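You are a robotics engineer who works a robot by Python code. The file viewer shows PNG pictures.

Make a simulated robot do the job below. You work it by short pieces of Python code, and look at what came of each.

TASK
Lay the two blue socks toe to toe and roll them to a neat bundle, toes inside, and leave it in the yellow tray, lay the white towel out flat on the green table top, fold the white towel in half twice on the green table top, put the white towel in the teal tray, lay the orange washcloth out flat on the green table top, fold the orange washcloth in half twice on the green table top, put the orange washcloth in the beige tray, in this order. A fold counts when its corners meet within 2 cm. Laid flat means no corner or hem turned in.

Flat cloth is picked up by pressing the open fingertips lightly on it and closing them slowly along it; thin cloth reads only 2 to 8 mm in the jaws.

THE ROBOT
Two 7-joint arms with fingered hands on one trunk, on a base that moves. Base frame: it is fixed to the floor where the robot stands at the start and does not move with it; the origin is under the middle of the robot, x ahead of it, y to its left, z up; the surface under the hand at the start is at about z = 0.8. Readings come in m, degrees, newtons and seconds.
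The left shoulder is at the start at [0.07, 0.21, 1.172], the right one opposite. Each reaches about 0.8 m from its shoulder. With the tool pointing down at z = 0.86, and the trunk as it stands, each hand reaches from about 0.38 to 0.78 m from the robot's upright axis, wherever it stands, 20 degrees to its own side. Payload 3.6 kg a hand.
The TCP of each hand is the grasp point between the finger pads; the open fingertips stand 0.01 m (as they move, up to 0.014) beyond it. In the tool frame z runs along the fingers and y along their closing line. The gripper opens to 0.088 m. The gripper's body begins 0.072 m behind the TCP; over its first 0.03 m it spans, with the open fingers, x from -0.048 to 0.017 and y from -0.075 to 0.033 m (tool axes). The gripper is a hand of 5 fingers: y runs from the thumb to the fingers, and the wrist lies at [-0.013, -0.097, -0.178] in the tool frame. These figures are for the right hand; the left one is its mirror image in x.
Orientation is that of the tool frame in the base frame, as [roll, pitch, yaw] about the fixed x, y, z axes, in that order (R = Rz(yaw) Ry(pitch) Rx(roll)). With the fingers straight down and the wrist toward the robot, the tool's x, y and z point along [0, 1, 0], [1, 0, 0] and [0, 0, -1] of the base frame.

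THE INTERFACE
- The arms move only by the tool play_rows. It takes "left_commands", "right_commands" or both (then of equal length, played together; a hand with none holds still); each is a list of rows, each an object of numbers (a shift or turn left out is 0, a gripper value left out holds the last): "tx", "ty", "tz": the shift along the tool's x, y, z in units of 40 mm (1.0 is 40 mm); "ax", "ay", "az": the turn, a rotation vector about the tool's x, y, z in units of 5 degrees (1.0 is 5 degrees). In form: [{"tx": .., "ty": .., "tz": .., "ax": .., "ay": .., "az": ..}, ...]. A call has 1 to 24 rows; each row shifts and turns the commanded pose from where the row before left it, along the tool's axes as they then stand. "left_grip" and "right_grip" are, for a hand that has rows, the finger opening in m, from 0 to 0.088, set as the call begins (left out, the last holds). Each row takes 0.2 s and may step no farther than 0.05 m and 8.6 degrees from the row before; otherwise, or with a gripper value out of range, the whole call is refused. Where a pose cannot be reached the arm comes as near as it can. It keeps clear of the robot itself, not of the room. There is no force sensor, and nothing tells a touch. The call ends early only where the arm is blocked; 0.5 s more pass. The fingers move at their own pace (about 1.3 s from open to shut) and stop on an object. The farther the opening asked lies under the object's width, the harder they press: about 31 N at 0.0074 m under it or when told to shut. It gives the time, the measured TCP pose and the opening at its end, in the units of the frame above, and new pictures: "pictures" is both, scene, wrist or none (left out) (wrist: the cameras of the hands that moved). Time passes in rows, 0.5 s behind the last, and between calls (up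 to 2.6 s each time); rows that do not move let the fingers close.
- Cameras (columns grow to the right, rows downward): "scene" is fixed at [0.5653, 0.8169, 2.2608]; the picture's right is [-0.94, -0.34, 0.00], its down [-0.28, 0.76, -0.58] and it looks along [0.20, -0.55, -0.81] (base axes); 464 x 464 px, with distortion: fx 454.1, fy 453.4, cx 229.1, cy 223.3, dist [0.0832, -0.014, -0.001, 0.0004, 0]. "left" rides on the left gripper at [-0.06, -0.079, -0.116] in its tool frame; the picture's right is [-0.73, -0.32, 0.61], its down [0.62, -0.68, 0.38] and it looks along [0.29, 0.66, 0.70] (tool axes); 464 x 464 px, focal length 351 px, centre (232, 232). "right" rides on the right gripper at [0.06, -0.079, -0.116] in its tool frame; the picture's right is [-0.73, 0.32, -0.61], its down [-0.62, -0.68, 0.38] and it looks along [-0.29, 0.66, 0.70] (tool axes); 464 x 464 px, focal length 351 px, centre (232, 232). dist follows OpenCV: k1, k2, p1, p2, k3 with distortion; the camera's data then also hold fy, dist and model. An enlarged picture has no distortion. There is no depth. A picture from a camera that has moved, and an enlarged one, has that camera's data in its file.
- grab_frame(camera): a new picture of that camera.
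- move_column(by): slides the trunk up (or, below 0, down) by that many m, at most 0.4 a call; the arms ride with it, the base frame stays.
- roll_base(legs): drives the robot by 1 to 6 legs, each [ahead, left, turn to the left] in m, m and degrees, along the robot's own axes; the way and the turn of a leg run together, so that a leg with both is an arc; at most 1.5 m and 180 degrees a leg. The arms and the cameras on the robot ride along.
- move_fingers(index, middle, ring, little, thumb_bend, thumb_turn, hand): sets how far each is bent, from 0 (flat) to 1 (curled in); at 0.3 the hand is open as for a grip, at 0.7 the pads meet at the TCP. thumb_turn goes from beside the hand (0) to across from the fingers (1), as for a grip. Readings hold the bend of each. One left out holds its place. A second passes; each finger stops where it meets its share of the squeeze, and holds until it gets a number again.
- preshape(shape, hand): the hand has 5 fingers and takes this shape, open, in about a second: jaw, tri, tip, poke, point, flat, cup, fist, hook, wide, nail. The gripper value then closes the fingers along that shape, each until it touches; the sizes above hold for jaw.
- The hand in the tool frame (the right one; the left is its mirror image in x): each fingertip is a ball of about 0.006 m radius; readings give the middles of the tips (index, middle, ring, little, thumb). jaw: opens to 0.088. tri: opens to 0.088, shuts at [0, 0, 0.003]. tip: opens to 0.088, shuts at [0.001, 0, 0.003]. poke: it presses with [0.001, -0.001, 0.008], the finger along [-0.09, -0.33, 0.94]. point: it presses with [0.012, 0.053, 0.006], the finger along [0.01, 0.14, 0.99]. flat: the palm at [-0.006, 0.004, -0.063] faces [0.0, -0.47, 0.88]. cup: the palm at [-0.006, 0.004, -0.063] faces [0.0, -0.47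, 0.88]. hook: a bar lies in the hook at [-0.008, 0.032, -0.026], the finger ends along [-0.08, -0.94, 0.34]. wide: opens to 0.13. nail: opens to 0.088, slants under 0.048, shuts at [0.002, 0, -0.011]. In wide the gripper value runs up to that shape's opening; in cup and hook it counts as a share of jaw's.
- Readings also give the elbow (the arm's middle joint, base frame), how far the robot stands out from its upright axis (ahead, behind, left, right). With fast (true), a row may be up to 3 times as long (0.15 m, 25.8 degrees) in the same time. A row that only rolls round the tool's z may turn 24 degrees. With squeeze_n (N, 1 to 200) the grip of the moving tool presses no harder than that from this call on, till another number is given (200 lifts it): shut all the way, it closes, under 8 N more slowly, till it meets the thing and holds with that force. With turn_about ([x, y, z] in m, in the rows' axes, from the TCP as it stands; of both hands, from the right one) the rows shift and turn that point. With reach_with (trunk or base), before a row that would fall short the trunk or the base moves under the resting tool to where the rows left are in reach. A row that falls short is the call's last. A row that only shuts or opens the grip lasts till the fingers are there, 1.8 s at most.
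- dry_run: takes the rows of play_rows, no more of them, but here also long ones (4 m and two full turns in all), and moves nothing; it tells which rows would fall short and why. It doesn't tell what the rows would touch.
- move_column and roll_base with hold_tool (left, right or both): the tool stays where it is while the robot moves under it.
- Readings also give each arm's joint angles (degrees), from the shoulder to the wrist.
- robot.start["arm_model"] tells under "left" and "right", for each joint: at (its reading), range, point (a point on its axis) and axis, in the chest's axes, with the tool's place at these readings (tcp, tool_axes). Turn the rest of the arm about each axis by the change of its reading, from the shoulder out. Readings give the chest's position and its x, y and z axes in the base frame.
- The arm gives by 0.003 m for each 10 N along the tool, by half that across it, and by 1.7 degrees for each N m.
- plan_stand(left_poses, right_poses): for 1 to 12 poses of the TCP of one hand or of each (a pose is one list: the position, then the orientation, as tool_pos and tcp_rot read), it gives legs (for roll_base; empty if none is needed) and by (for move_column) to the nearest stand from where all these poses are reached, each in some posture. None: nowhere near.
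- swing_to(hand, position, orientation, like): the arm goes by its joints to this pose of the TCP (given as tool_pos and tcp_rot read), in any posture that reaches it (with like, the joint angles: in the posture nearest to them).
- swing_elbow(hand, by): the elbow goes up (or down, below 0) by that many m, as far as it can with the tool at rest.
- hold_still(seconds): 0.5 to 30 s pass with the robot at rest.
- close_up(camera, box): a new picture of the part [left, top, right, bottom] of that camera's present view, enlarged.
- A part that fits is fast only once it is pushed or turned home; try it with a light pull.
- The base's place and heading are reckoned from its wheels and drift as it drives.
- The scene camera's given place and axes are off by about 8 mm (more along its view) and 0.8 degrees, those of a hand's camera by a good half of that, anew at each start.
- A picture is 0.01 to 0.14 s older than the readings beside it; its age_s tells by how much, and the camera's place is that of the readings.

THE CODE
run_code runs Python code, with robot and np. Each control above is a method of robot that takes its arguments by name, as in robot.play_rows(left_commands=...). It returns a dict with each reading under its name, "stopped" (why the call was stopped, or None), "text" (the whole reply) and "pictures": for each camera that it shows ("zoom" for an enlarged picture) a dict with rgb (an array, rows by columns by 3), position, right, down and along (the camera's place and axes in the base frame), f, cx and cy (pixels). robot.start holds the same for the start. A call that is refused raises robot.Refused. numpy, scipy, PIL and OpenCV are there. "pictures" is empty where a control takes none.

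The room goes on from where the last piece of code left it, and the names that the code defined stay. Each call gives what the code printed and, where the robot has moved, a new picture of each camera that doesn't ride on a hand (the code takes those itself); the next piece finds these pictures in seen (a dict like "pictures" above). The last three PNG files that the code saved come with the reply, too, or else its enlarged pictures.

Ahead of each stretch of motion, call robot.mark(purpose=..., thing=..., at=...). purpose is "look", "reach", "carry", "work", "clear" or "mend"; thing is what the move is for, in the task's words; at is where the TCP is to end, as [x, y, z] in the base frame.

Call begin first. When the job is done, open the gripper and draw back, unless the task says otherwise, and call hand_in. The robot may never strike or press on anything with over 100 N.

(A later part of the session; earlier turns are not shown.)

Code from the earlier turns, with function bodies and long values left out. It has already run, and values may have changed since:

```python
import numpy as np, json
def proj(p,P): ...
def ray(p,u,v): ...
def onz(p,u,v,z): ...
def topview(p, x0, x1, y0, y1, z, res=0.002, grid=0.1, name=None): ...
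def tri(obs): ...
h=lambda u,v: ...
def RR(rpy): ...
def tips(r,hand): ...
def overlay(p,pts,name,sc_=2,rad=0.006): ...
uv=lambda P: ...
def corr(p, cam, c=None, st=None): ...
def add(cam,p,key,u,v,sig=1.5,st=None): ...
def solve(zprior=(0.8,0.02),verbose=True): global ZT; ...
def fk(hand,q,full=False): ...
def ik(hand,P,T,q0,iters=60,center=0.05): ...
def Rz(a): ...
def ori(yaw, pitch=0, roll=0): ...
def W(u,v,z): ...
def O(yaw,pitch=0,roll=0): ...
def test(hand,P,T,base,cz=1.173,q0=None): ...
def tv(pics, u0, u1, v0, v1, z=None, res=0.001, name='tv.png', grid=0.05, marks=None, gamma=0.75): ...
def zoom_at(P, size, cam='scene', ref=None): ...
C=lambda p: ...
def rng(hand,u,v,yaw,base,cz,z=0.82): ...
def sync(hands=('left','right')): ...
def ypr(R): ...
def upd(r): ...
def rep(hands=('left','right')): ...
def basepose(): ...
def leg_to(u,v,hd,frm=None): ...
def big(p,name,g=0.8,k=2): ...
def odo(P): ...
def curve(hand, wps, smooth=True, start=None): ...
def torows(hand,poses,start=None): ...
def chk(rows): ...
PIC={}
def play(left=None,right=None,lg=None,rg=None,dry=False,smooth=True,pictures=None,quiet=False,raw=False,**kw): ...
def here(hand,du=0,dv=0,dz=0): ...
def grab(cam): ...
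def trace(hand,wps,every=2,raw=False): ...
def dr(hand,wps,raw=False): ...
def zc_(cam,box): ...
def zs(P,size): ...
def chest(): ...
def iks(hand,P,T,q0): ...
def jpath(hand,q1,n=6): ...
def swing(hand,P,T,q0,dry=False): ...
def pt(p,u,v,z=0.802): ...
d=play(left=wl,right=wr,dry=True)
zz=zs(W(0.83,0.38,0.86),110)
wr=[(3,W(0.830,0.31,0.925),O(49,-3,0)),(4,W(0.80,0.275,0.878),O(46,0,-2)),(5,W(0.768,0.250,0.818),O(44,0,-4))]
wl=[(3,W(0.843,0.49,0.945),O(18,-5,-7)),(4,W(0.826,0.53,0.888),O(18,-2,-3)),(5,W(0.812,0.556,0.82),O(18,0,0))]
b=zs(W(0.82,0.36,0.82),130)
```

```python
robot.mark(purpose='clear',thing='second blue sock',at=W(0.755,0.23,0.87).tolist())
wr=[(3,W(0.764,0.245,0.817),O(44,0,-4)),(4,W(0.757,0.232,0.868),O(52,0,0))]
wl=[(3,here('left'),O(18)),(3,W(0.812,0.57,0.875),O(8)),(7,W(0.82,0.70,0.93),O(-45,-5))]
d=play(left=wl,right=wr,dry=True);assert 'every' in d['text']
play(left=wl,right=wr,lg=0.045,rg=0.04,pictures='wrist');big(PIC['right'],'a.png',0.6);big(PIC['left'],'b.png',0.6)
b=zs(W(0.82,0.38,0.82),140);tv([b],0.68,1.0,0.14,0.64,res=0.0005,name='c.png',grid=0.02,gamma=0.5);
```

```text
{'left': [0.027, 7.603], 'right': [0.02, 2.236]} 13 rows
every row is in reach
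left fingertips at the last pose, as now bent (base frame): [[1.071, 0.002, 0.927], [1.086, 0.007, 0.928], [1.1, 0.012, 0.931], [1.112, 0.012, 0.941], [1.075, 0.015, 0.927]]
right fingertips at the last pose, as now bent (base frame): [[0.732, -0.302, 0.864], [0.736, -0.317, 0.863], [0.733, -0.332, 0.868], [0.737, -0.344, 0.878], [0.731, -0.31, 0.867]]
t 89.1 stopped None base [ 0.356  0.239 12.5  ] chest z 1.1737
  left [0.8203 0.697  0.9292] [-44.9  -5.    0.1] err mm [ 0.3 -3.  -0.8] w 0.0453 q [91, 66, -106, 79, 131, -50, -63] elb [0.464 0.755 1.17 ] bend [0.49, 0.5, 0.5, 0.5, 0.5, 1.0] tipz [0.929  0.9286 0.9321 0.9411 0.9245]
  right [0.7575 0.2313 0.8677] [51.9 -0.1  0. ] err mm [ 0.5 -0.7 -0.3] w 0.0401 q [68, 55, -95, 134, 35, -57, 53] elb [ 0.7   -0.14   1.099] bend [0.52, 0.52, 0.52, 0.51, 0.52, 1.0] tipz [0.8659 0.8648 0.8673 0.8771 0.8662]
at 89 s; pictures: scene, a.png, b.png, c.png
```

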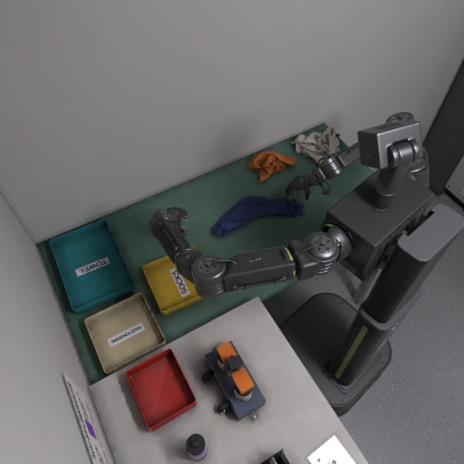

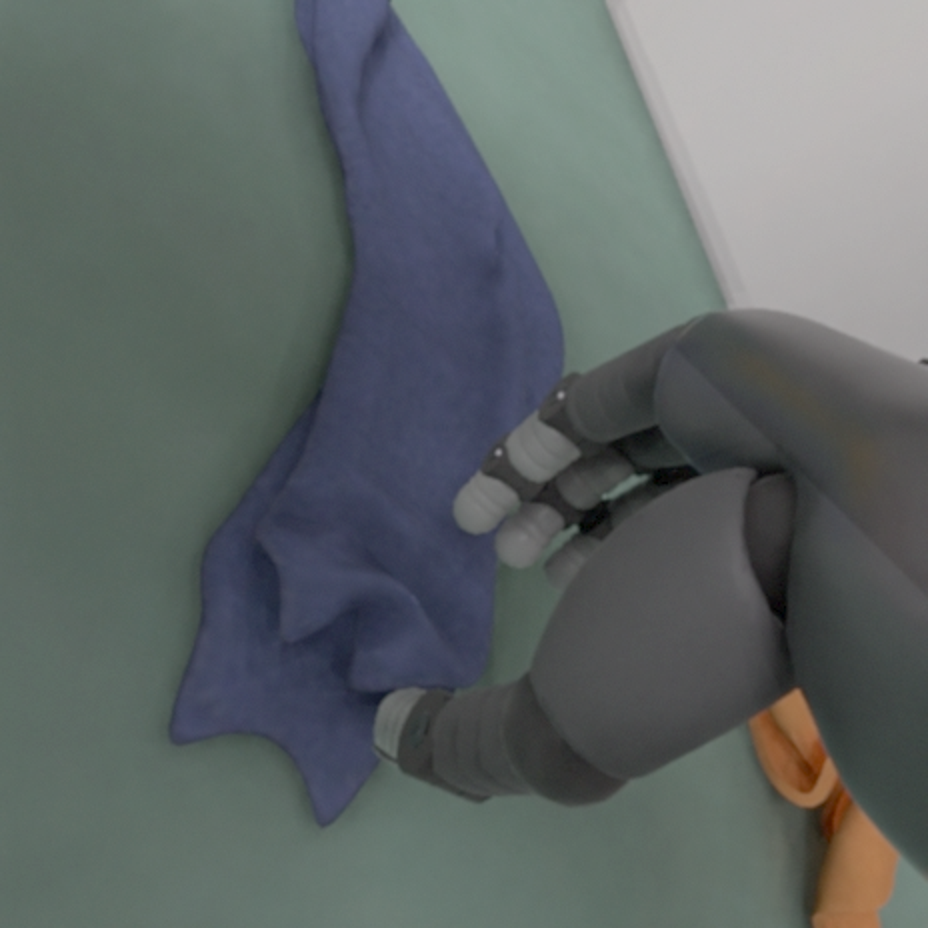

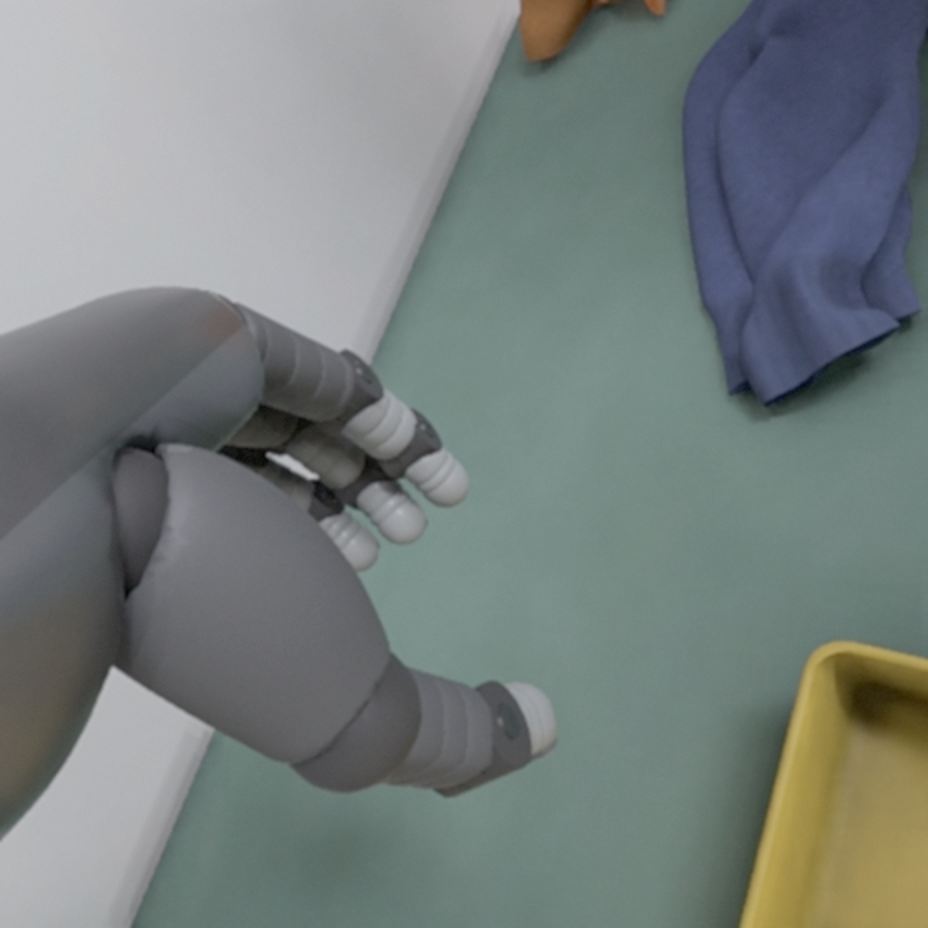

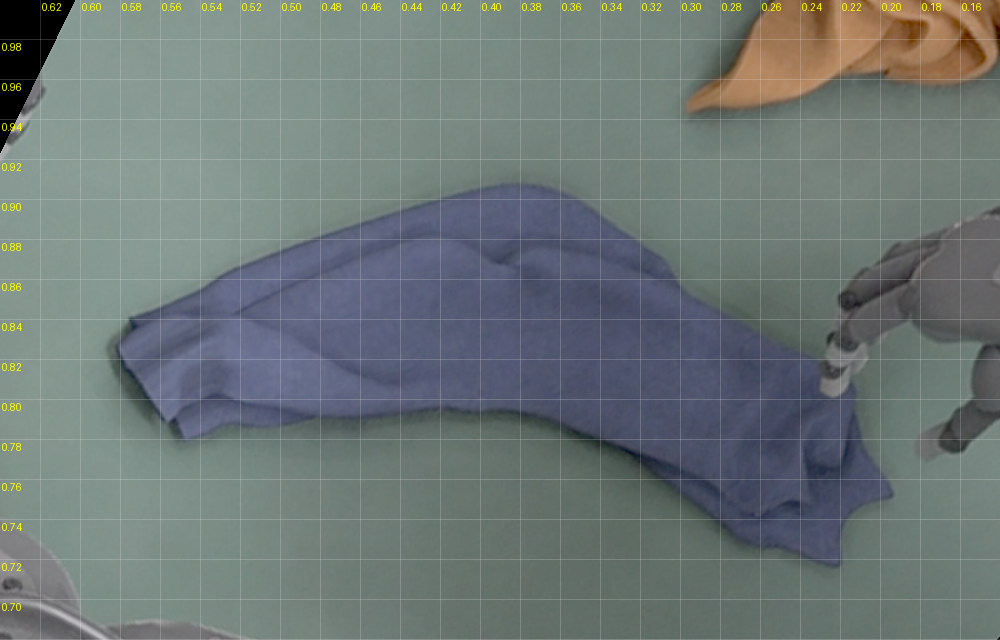

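```python
def dv(a): return W(np.cos(np.radians(a)),np.sin(np.radians(a)),0)
Zv=np.array([0,0,1.])
print(pt(PIC['right'],175,743),pt(PIC['right'],325,826),pt(PIC['right'],262,735))
p0=W(0.755,0.243,0.8105);Y=54
w1=[(3,p0,O(Y,-3))]
w2=[(3,p0+0.02*Zv-0.003*dv(Y),O(Y,18)),(7,p0+0.032*Zv+0.018*dv(Y),O(Y,75))]
print(dr('right',w1+w2));trace('right',w1+w2)
```

```text
[0.719 0.22 ] [0.754 0.194] [0.74  0.218]
every row is in reach
2 [ 57.  53. -94. 128.  26. -51.  52.] 0.0 0.0 elb [ 0.689 -0.133  1.061] wr [0.704 0.151 0.993]
4 [ 59.  50. -92. 126.  34. -56.  47.] 0.0 0.0 elb [ 0.699 -0.119  1.059] wr [0.715 0.167 0.999]
6 [ 72.  43. -99. 121.  54. -65.  44.] 0.0 0.0 elb [ 0.736 -0.082  1.094] wr [0.742 0.203 1.03 ]
8 [  86.   31. -112.  110.   77.  -67.   41.] 0.0 0.0 elb [ 0.768 -0.021  1.146] wr [0.776 0.251 1.037]
10 [  93.   17. -121.   95.   99.  -71.   31.] 0.0 0.0 elb [0.778 0.05  1.176] wr [0.812 0.3   1.028]
12 [  94.    3. -131.   75.  119.  -80.   19.] 0.0 0.0 elb [0.769 0.124 1.174] wr [0.846 0.347 1.001]
at 89 s; pictures: scene
```

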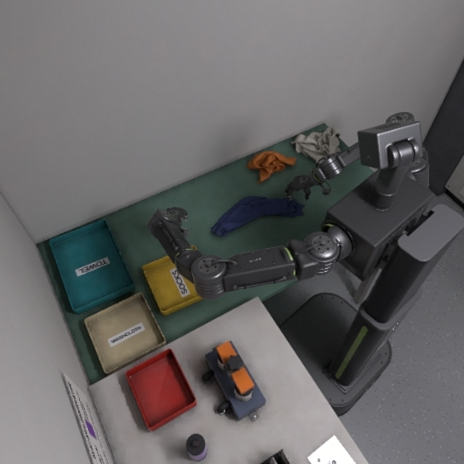

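```python
robot.mark(purpose='reach',thing='toes of both socks',at=p0.tolist())
play(right=w1,pictures='wrist');big(PIC['right'],'a.png',0.55)
play(right=[(5,p0-0.001*Zv,O(Y,-3))],rg=0,pictures='wrist');big(PIC['right'],'b.png',0.55)
```

```text
t 90.3 stopped None base [ 0.356  0.239 12.5  ] chest z 1.1738
  right [0.7559 0.2426 0.8118] [53.9 -2.8 -0.1] err mm [ 0.9 -0.4  1.3] w 0.0404 q [59, 52, -97, 128, 23, -50, 54] elb [ 0.69  -0.133  1.062] bend [0.52, 0.52, 0.52, 0.51, 0.52, 1.0] tipz [0.8113 0.8102 0.8127 0.8226 0.809 ]
t 93.0 stopped None base [ 0.356  0.239 12.5  ] chest z 1.1754
  right [0.7556 0.2424 0.8123] [54.  -3.1  0. ] err mm [ 0.6 -0.6  2.8] w 0.0001 q [58, 52, -97, 128, 22, -50, 54] elb [ 0.695 -0.134  1.065] bend [0.69, 0.7, 0.72, 0.72, 0.7, 1.0] tipz [0.8089 0.8101 0.8112 0.8218 0.8093]
at 93 s; pictures: scene, a.png, b.png
```

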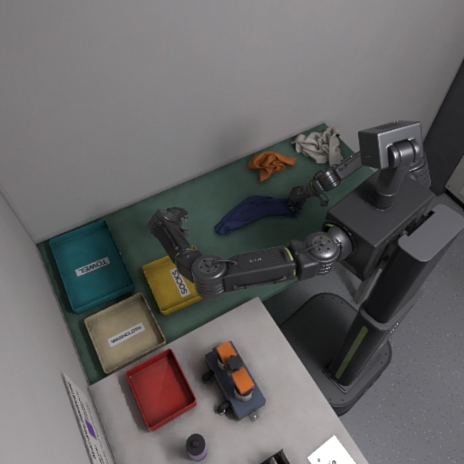

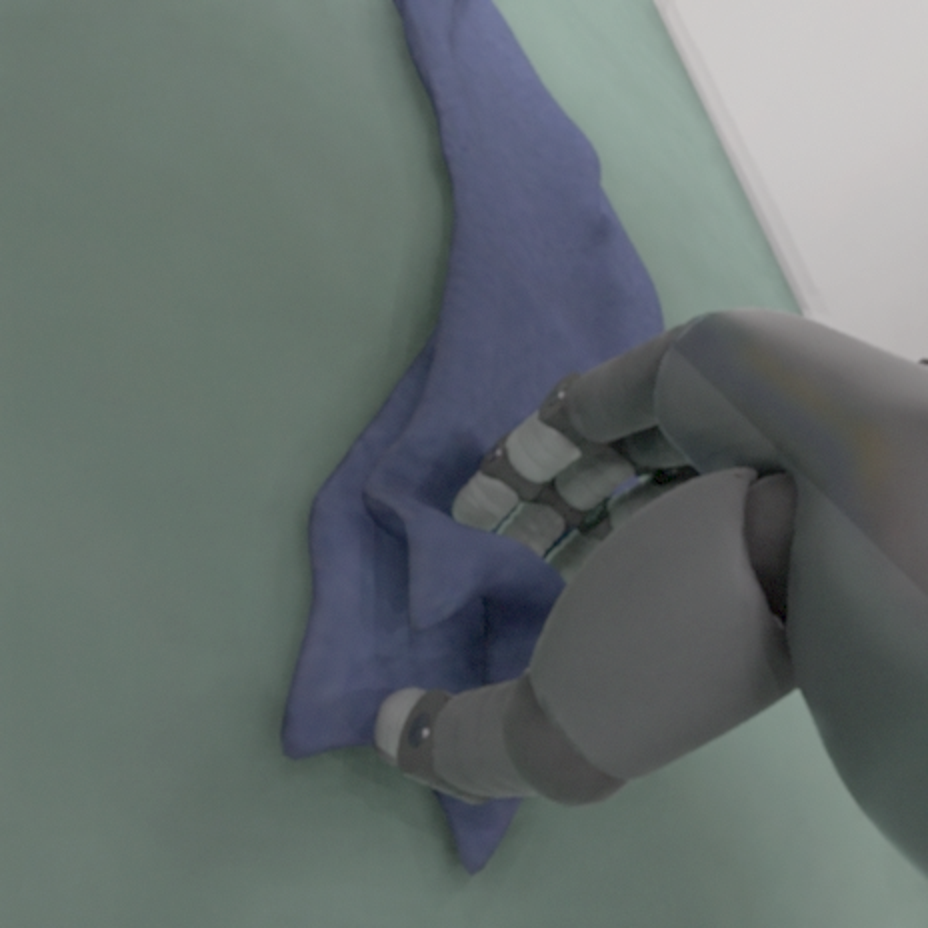

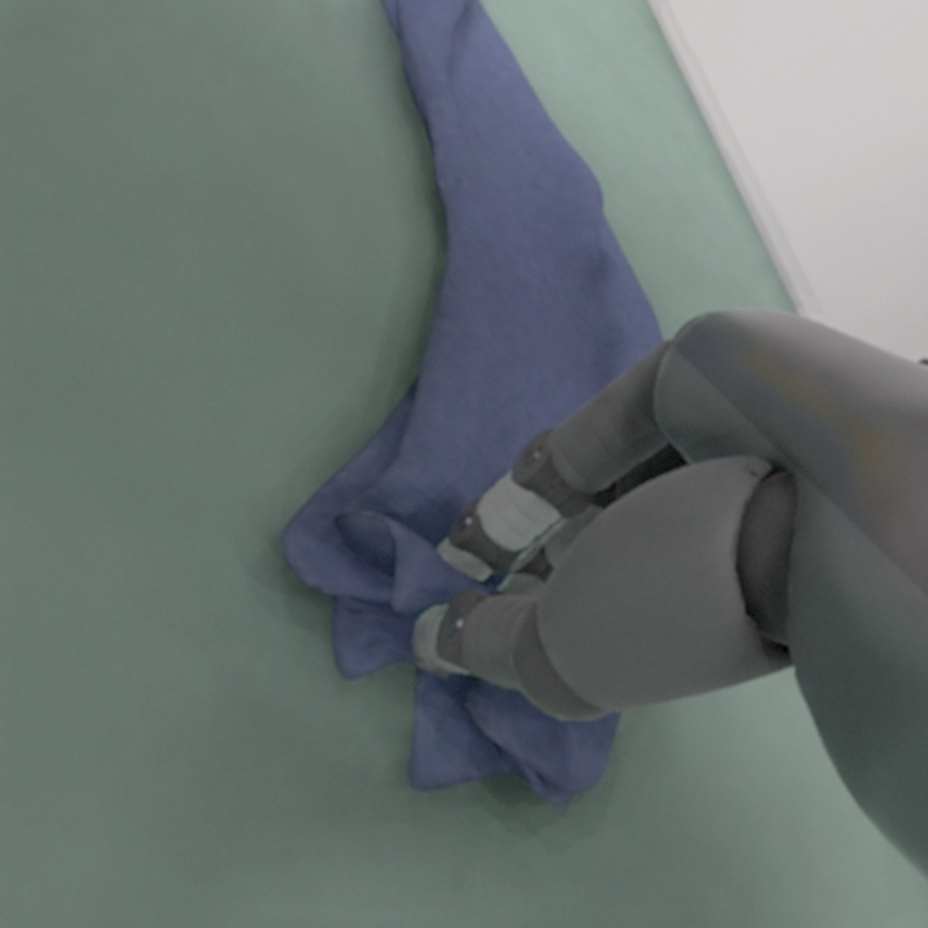

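```python
robot.mark(purpose='work',thing='socks (roll from the toes)',at=(p0+0.03*Zv+0.03*dv(Y)).tolist())
w2=[(3,p0+0.022*Zv+0.002*dv(Y),O(Y,18)),(7,p0+0.032*Zv+0.028*dv(Y),O(Y,75))]
print(dr('right',w2))
play(right=w2,pictures='wrist');big(PIC['right'],'a.png',0.55)
def look_roll(P,size=70,g=0.45):
    b=zs(P,size);big(b,'c.png',g);return b
b=look_roll(here('right'))
```

```text
every row is in reach
t 95.6 stopped None base [ 0.356  0.239 12.5  ] chest z 1.1733
  right [0.7707 0.2614 0.8416] [54.2 72.7  0.2] err mm [-0.7 -4.3 -0.9] w 0.0001 q [96, -9, -146, 64, 136, -80, 8] elb [0.753 0.176 1.179] bend [0.69, 0.7, 0.72, 0.72, 0.71, 1.0] tipz [0.8354 0.8353 0.842  0.8438 0.848 ]
at 96 s; pictures: scene, a.png, c.png
```

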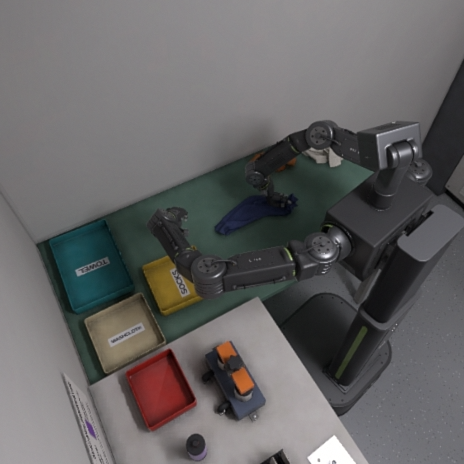

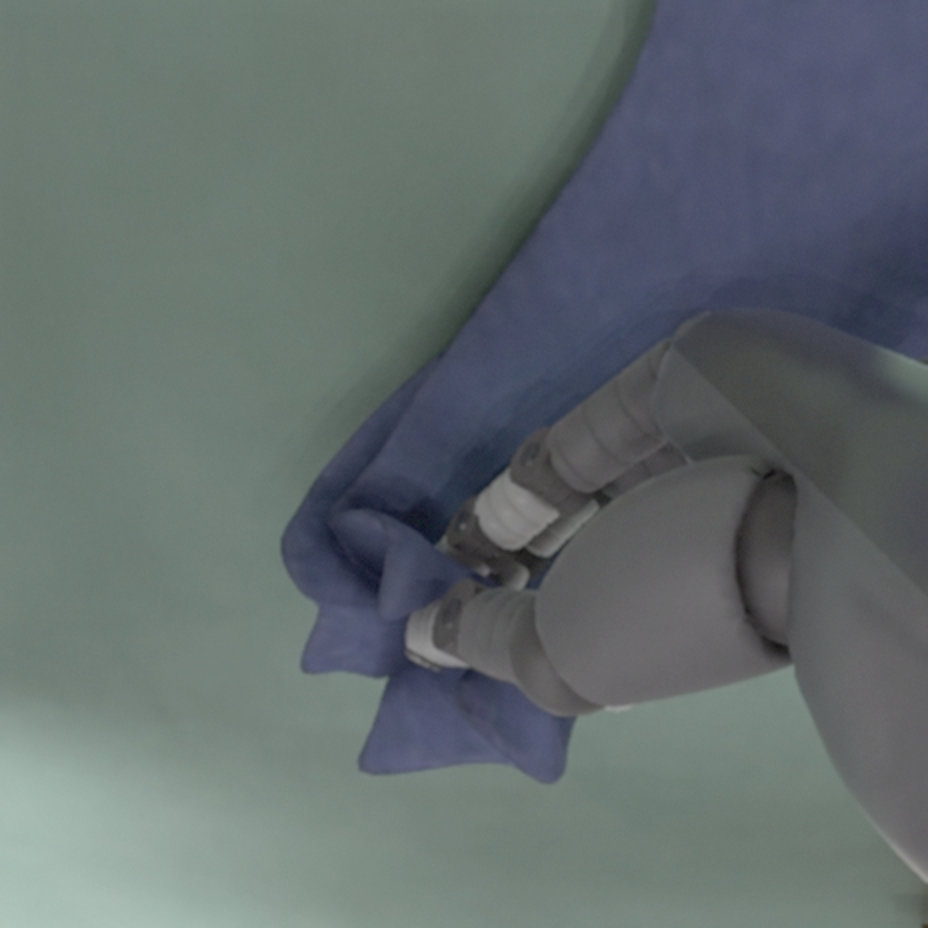

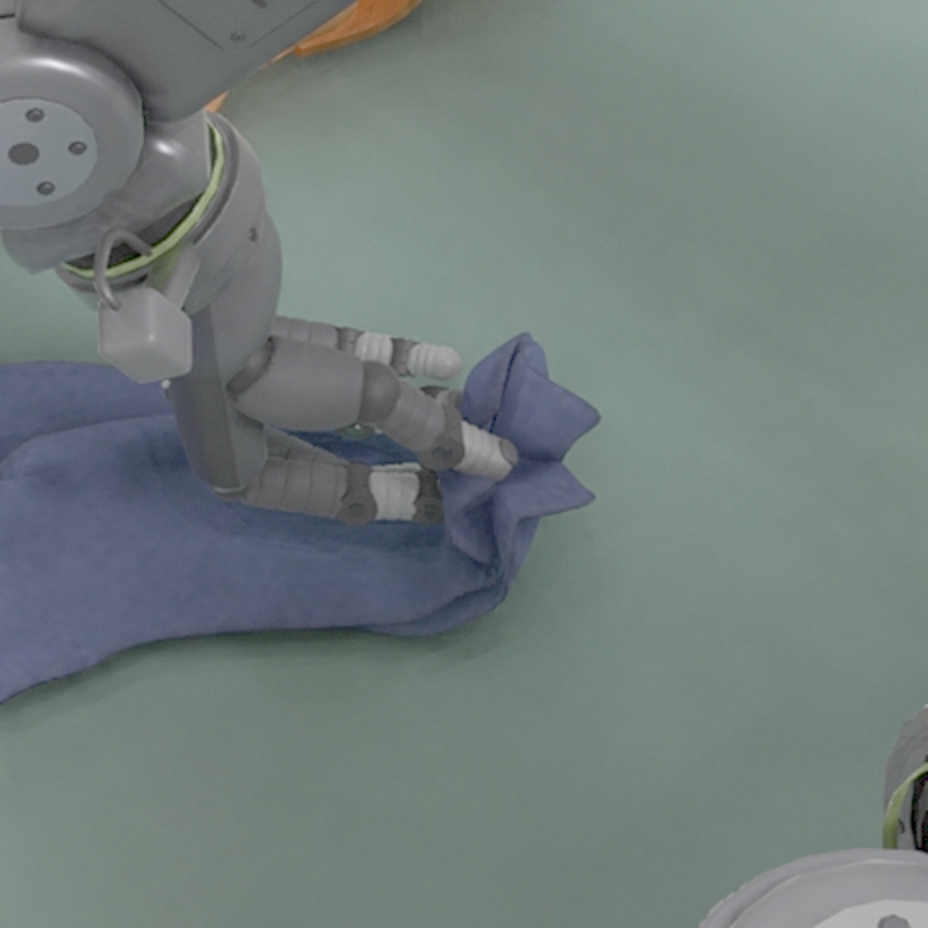

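```python
sync(('right',))
p1=W(0.792,0.290,0.828)
w=[(4,p1,O(Y,64))]
w3=[(2,p1,O(Y,64)),(2,p1+0.018*dv(Y)+0.012*Zv,O(Y,56)),(3,p1+0.018*dv(Y)+0.05*Zv,O(Y,32)),(4,p1-0.012*dv(Y)+0.06*Zv,O(Y,0))]
print(dr('right',w+w3))
play(right=w);b=look_roll(here('right'));big(b,'b.png',0.45)
play(right=w3,rg=0.05,pictures='wrist');big(PIC['right'],'a.png',0.55);b=look_roll(p1)
```

```text
every row is in reach
t 96.9 stopped None base [ 0.356  0.239 12.5  ] chest z 1.1709
  right [0.7919 0.2928 0.8285] [54.  64.4 -0.4] err mm [-0.1  2.8  0.5] w 0.0001 q [93, -8, -140, 60, 129, -77, 10] elb [0.751 0.173 1.168] bend [0.69, 0.7, 0.72, 0.72, 0.71, 1.0] tipz [0.822  0.8222 0.8289 0.8324 0.8342]
t 100.8 stopped None base [ 0.356  0.239 12.5  ] chest z 1.174
  right [0.7839 0.2849 0.8906] [53.9  0.3 -0.4] err mm [-1.1  4.6  2.6] w 0.0498 q [101, 37, -124, 127, 40, -44, 73] elb [ 0.755 -0.057  1.207] bend [0.47, 0.47, 0.47, 0.47, 0.47, 0.99] tipz [0.8871 0.8877 0.8909 0.9009 0.8889]
at 101 s; pictures: scene, b.png, a.png, c.png
```

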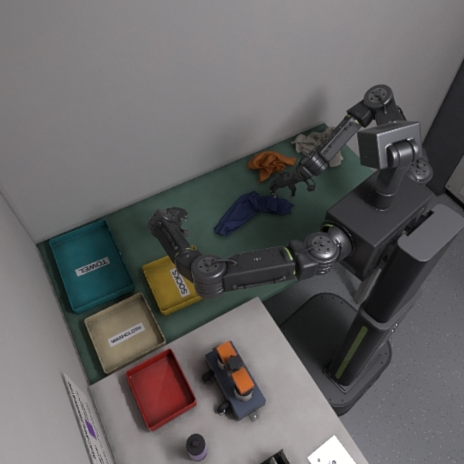

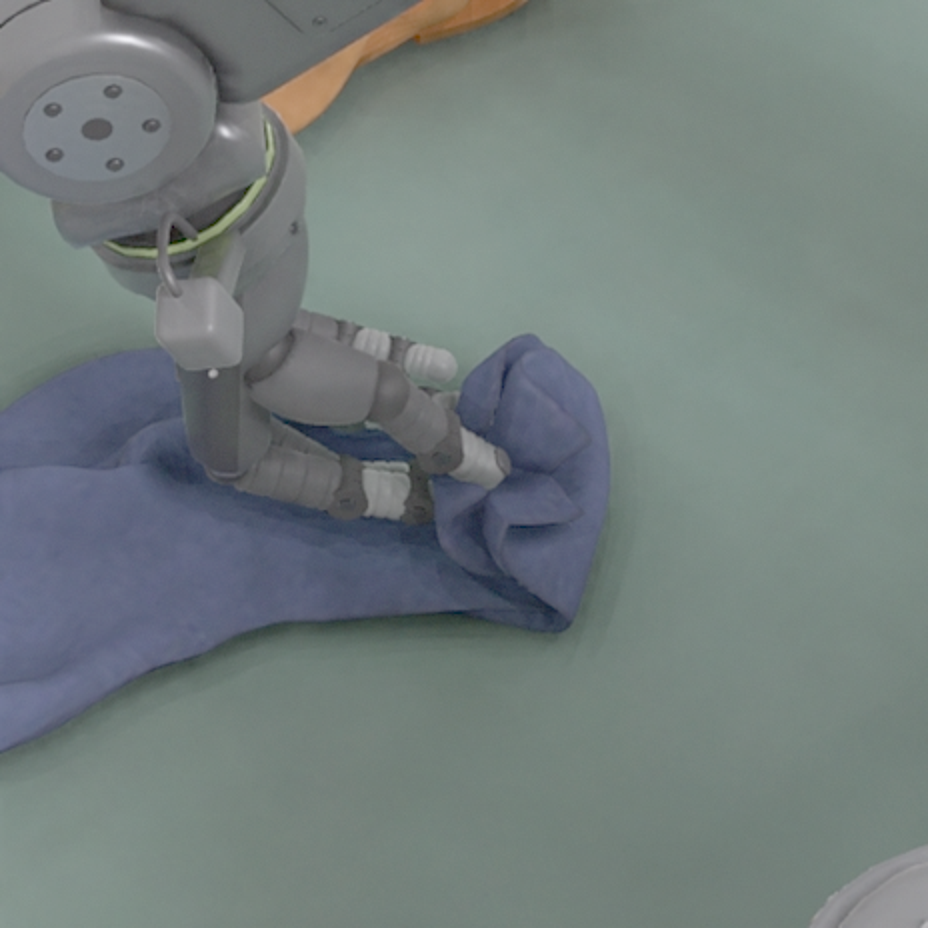

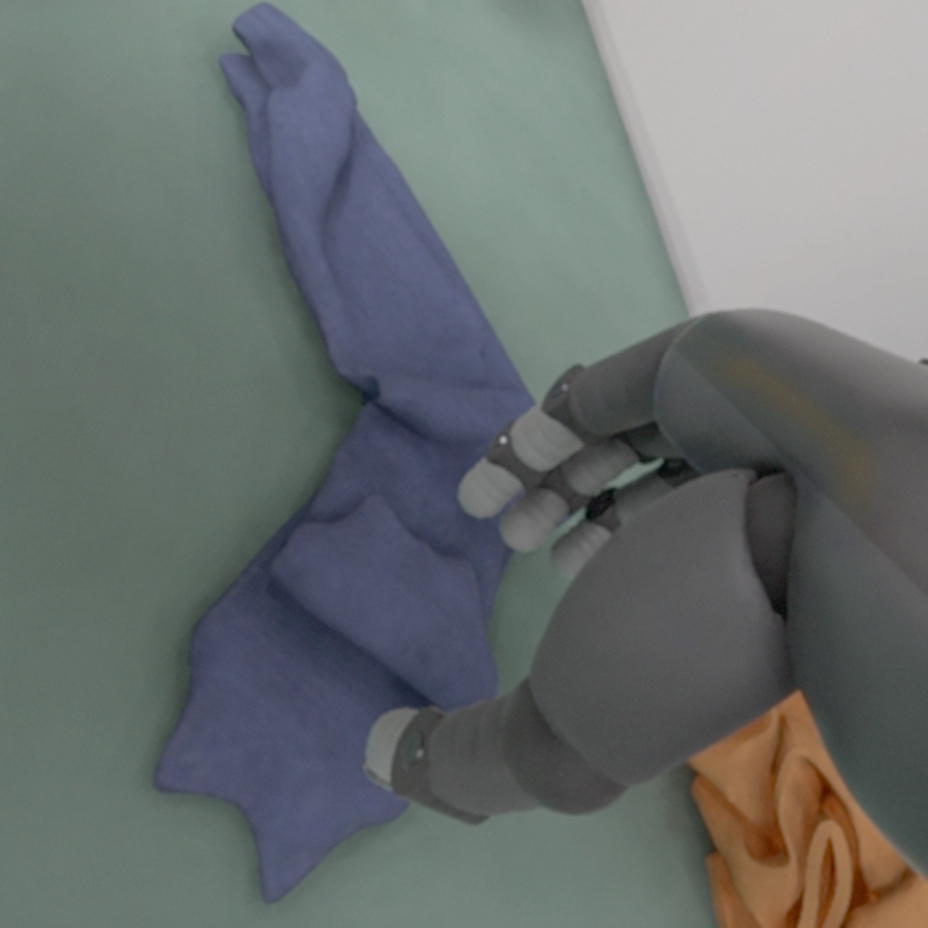

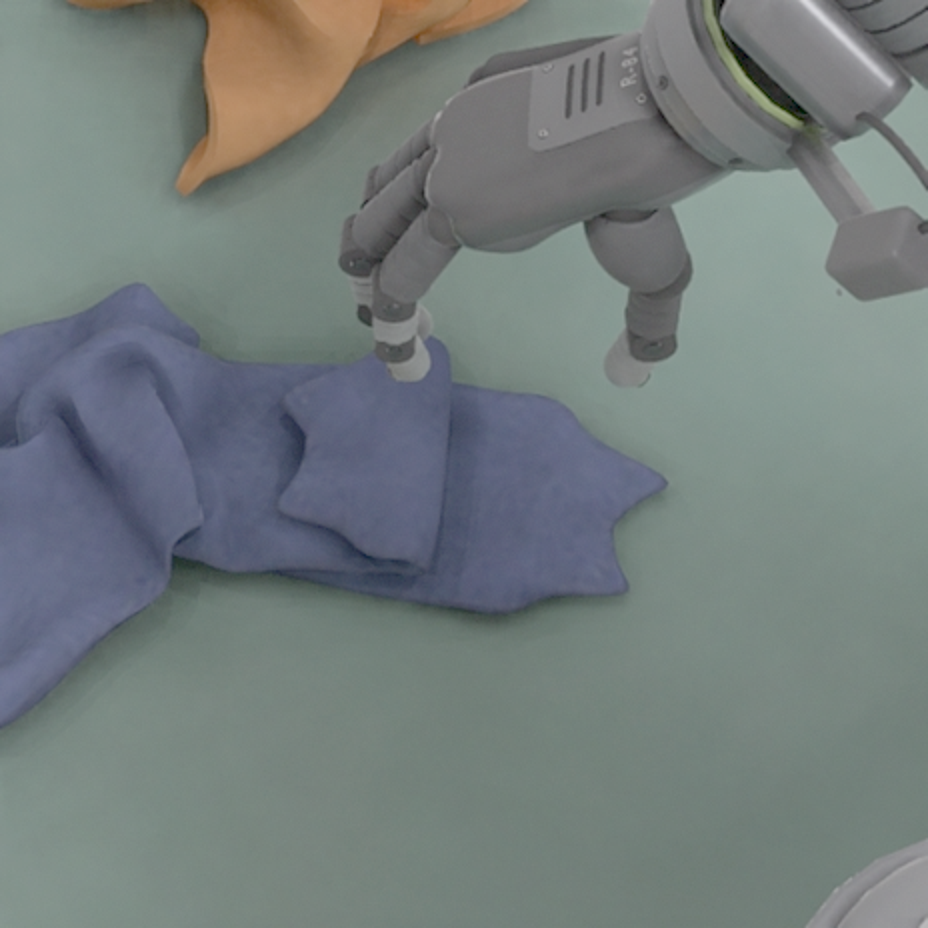

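```python
p=PIC['right']
print('A notch',pt(p,243,805),'pts',pt(p,158,790),pt(p,272,902),'B fold',pt(p,272,575,0.81),pt(p,440,712,0.81),'B tips',pt(p,378,493,0.81),pt(p,472,562,0.81))
b=zs(W(0.82,0.38,0.82),140);tv([b],0.68,1.0,0.14,0.64,res=0.0005,name='c.png',grid=0.02,gamma=0.5);
```

```text
A notch [0.769 0.254] pts [0.748 0.261] [0.776 0.229] B fold [0.778 0.315] [0.833 0.269] B tips [0.82  0.344] [0.857 0.32 ]
at 101 s; pictures: c.png
```

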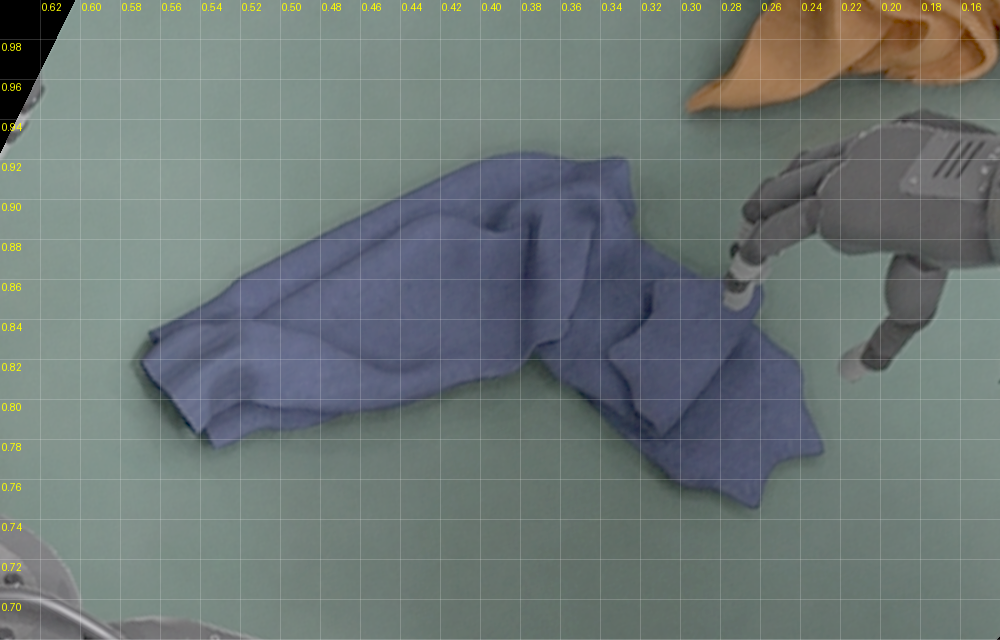

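```python
sync(('right',));Y=47
p0=W(0.777,0.267,0.809)
robot.mark(purpose='mend',thing='lower sock (toe)',at=p0.tolist())
play(right=[(3,p0+0.02*Zv,O(Y)),(3,p0,O(Y))],rg=0.022,quiet=True)
play(right=[(3,p0,O(Y))],rg=0,pictures='wrist');big(PIC['right'],'b.png',0.55)
play(right=[(1,p0+0.005*Zv-0.005*dv(Y),O(Y)),(4,p0+0.007*Zv-0.052*dv(Y+5),O(Y+3))],pictures='wrist');big(PIC['right'],'a.png',0.55)
b=zs(W(0.82,0.38,0.82),140);tv([b],0.68,1.0,0.14,0.64,res=0.0005,name='c.png',grid=0.02,gamma=0.5);
```

```text
t 104.0 stopped None base [ 0.356  0.239 12.5  ] chest z 1.1711
  right [0.7763 0.2659 0.8112] [46.9 -0.2  0.2] err mm [-0.7 -1.1  2.2] w 0.0001 q [86, 39, -124, 123, 22, -48, 83] elb [ 0.755 -0.068  1.139] bend [0.7, 0.71, 0.72, 0.72, 0.7, 1.0] tipz [0.8075 0.8082 0.8106 0.8205 0.8085]
t 106.0 stopped None base [ 0.356  0.239 12.5  ] chest z 1.1726
  right [0.7438 0.2248 0.8133] [49.8  0.1  0.5] err mm [-1.2 -1.2 -2.7] w 0.0001 q [84, 48, -126, 131, 17, -48, 78] elb [ 0.732 -0.114  1.136] bend [0.71, 0.7, 0.72, 0.72, 0.7, 1.0] tipz [0.8116 0.8089 0.8133 0.8224 0.8124]
at 106 s; pictures: scene, b.png, a.png, c.png
```

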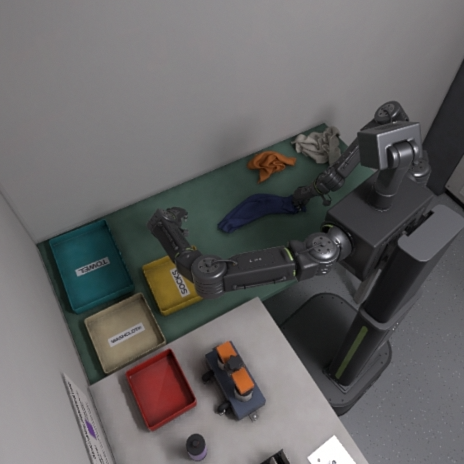

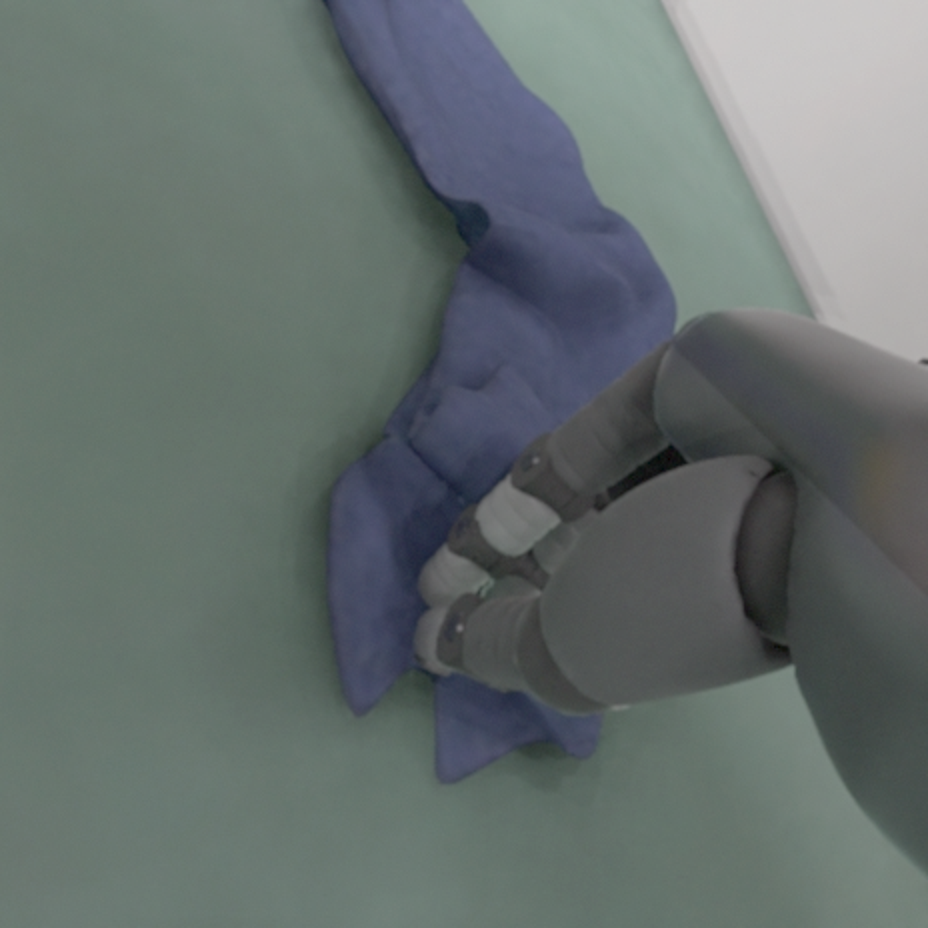

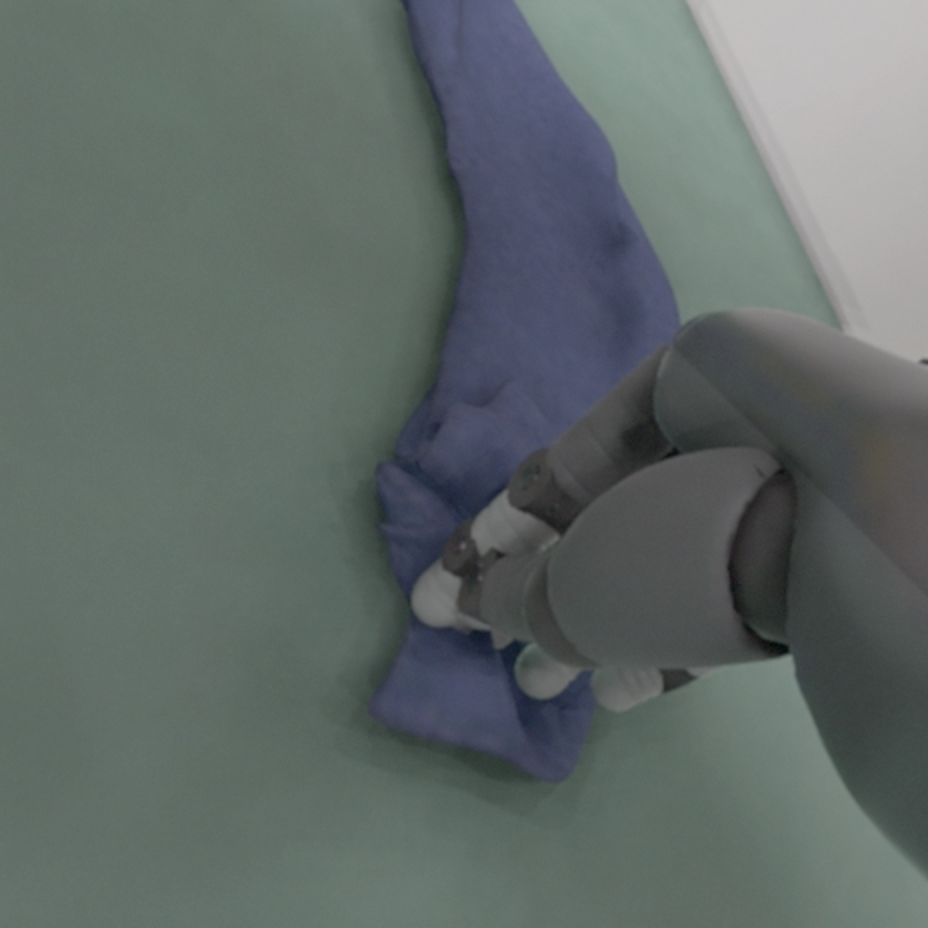

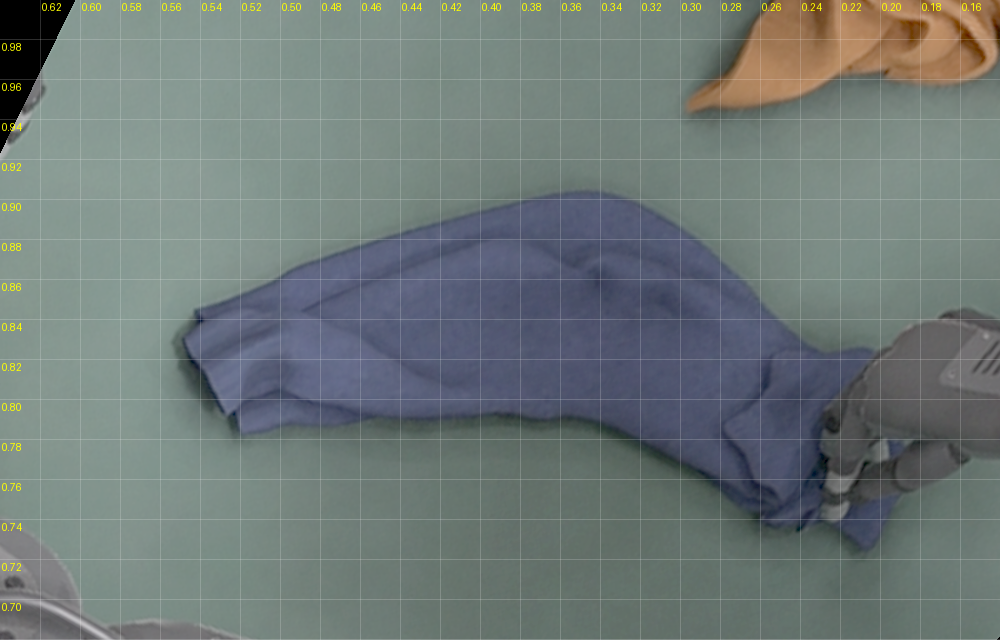

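```python
Y=52;p0=here('right')
robot.mark(purpose='work',thing='socks (roll from the toes)',at=(p0+0.078*dv(Y)+0.018*Zv).tolist())
w=[(3,p0+0.012*dv(Y)+0.024*Zv,O(Y,20)),(3,p0+0.045*dv(Y)+0.03*Zv,O(Y,44)),(3,p0+0.08*dv(Y)+0.018*Zv,O(Y,58))]
t=dr('right',w);print(t);assert 'every' in t
play(right=w,pictures='wrist');big(PIC['right'],'a.png',0.55);b=look_roll(here('right'))
```

```text
every row is in reach
t 108.5 stopped None base [ 0.356  0.239 12.5  ] chest z 1.1731
  right [0.7941 0.2863 0.8325] [51.8 58.3  0.2] err mm [-0.1 -2.7 -1.5] w 0.0001 q [88, 4, -121, 69, 109, -80, 20] elb [0.77  0.117 1.148] bend [0.71, 0.71, 0.72, 0.72, 0.7, 1.0] tipz [0.8324 0.8291 0.8341 0.8375 0.8296]
at 108 s; pictures: scene, a.png, c.png
```

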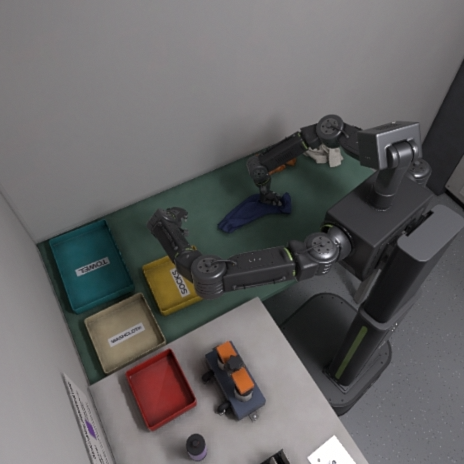

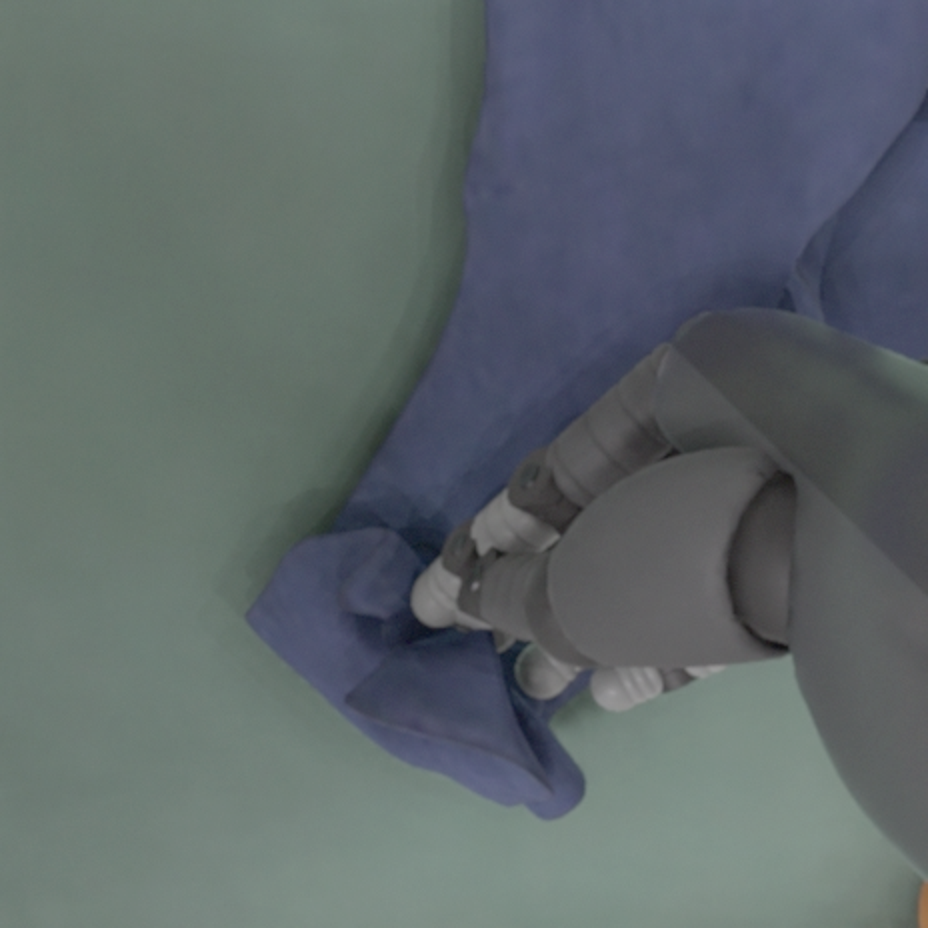

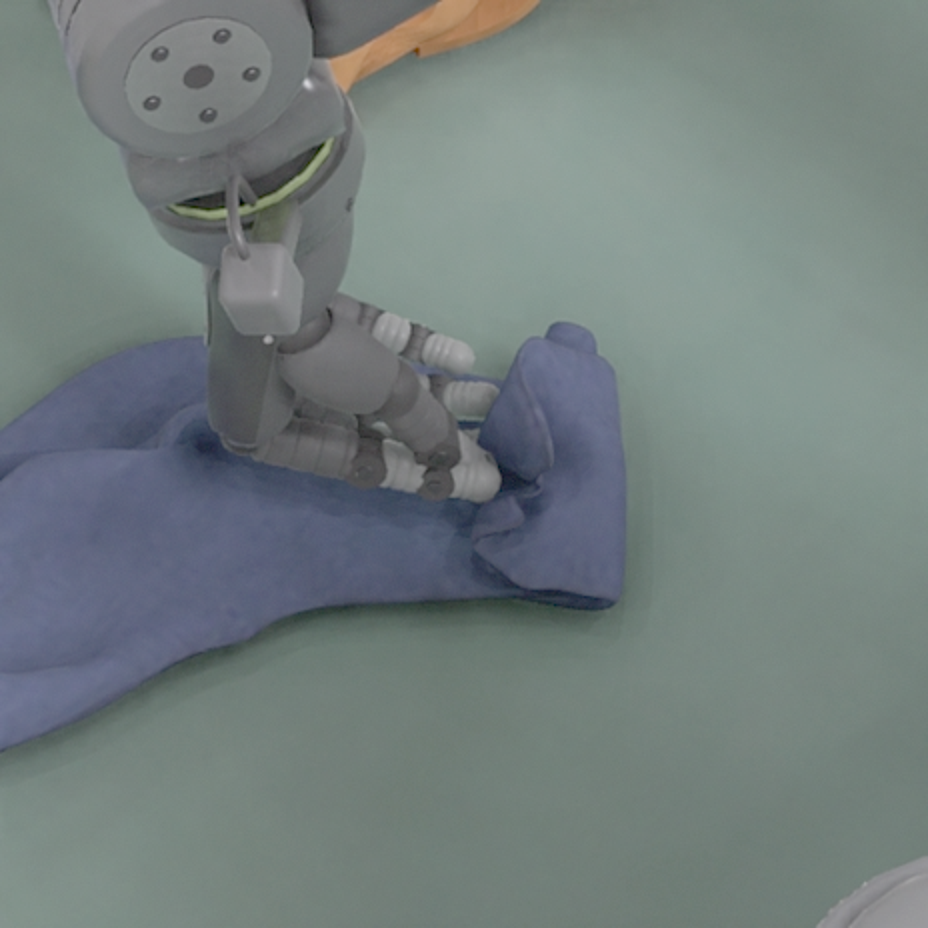

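```python
p1=here('right')
w3=[(2,p1+0.004*Zv+0.003*dv(Y),O(Y,58)),(2,p1+0.022*dv(Y)+0.018*Zv,O(Y,50)),(3,p1+0.015*dv(Y)+0.045*Zv,O(Y,26)),(4,p1-0.025*dv(Y)+0.05*Zv,O(Y,-6))]
play(right=w3,rg=0.016,pictures='wrist');big(PIC['right'],'a.png',0.55);b=look_roll(p1)
```

```text
t 111.3 stopped None base [ 0.356  0.239 12.5  ] chest z 1.1732
  right [0.7791 0.2693 0.8825] [52.1 -6.   0.3] err mm [ 0.2 -0.1 -1.5] w 0.0183 q [94, 45, -122, 131, 26, -46, 76] elb [ 0.743 -0.096  1.176] bend [0.63, 0.63, 0.63, 0.62, 0.61, 1.0] tipz [0.8806 0.8814 0.8843 0.8937 0.8786]
at 111 s; pictures: scene, a.png, c.png
```

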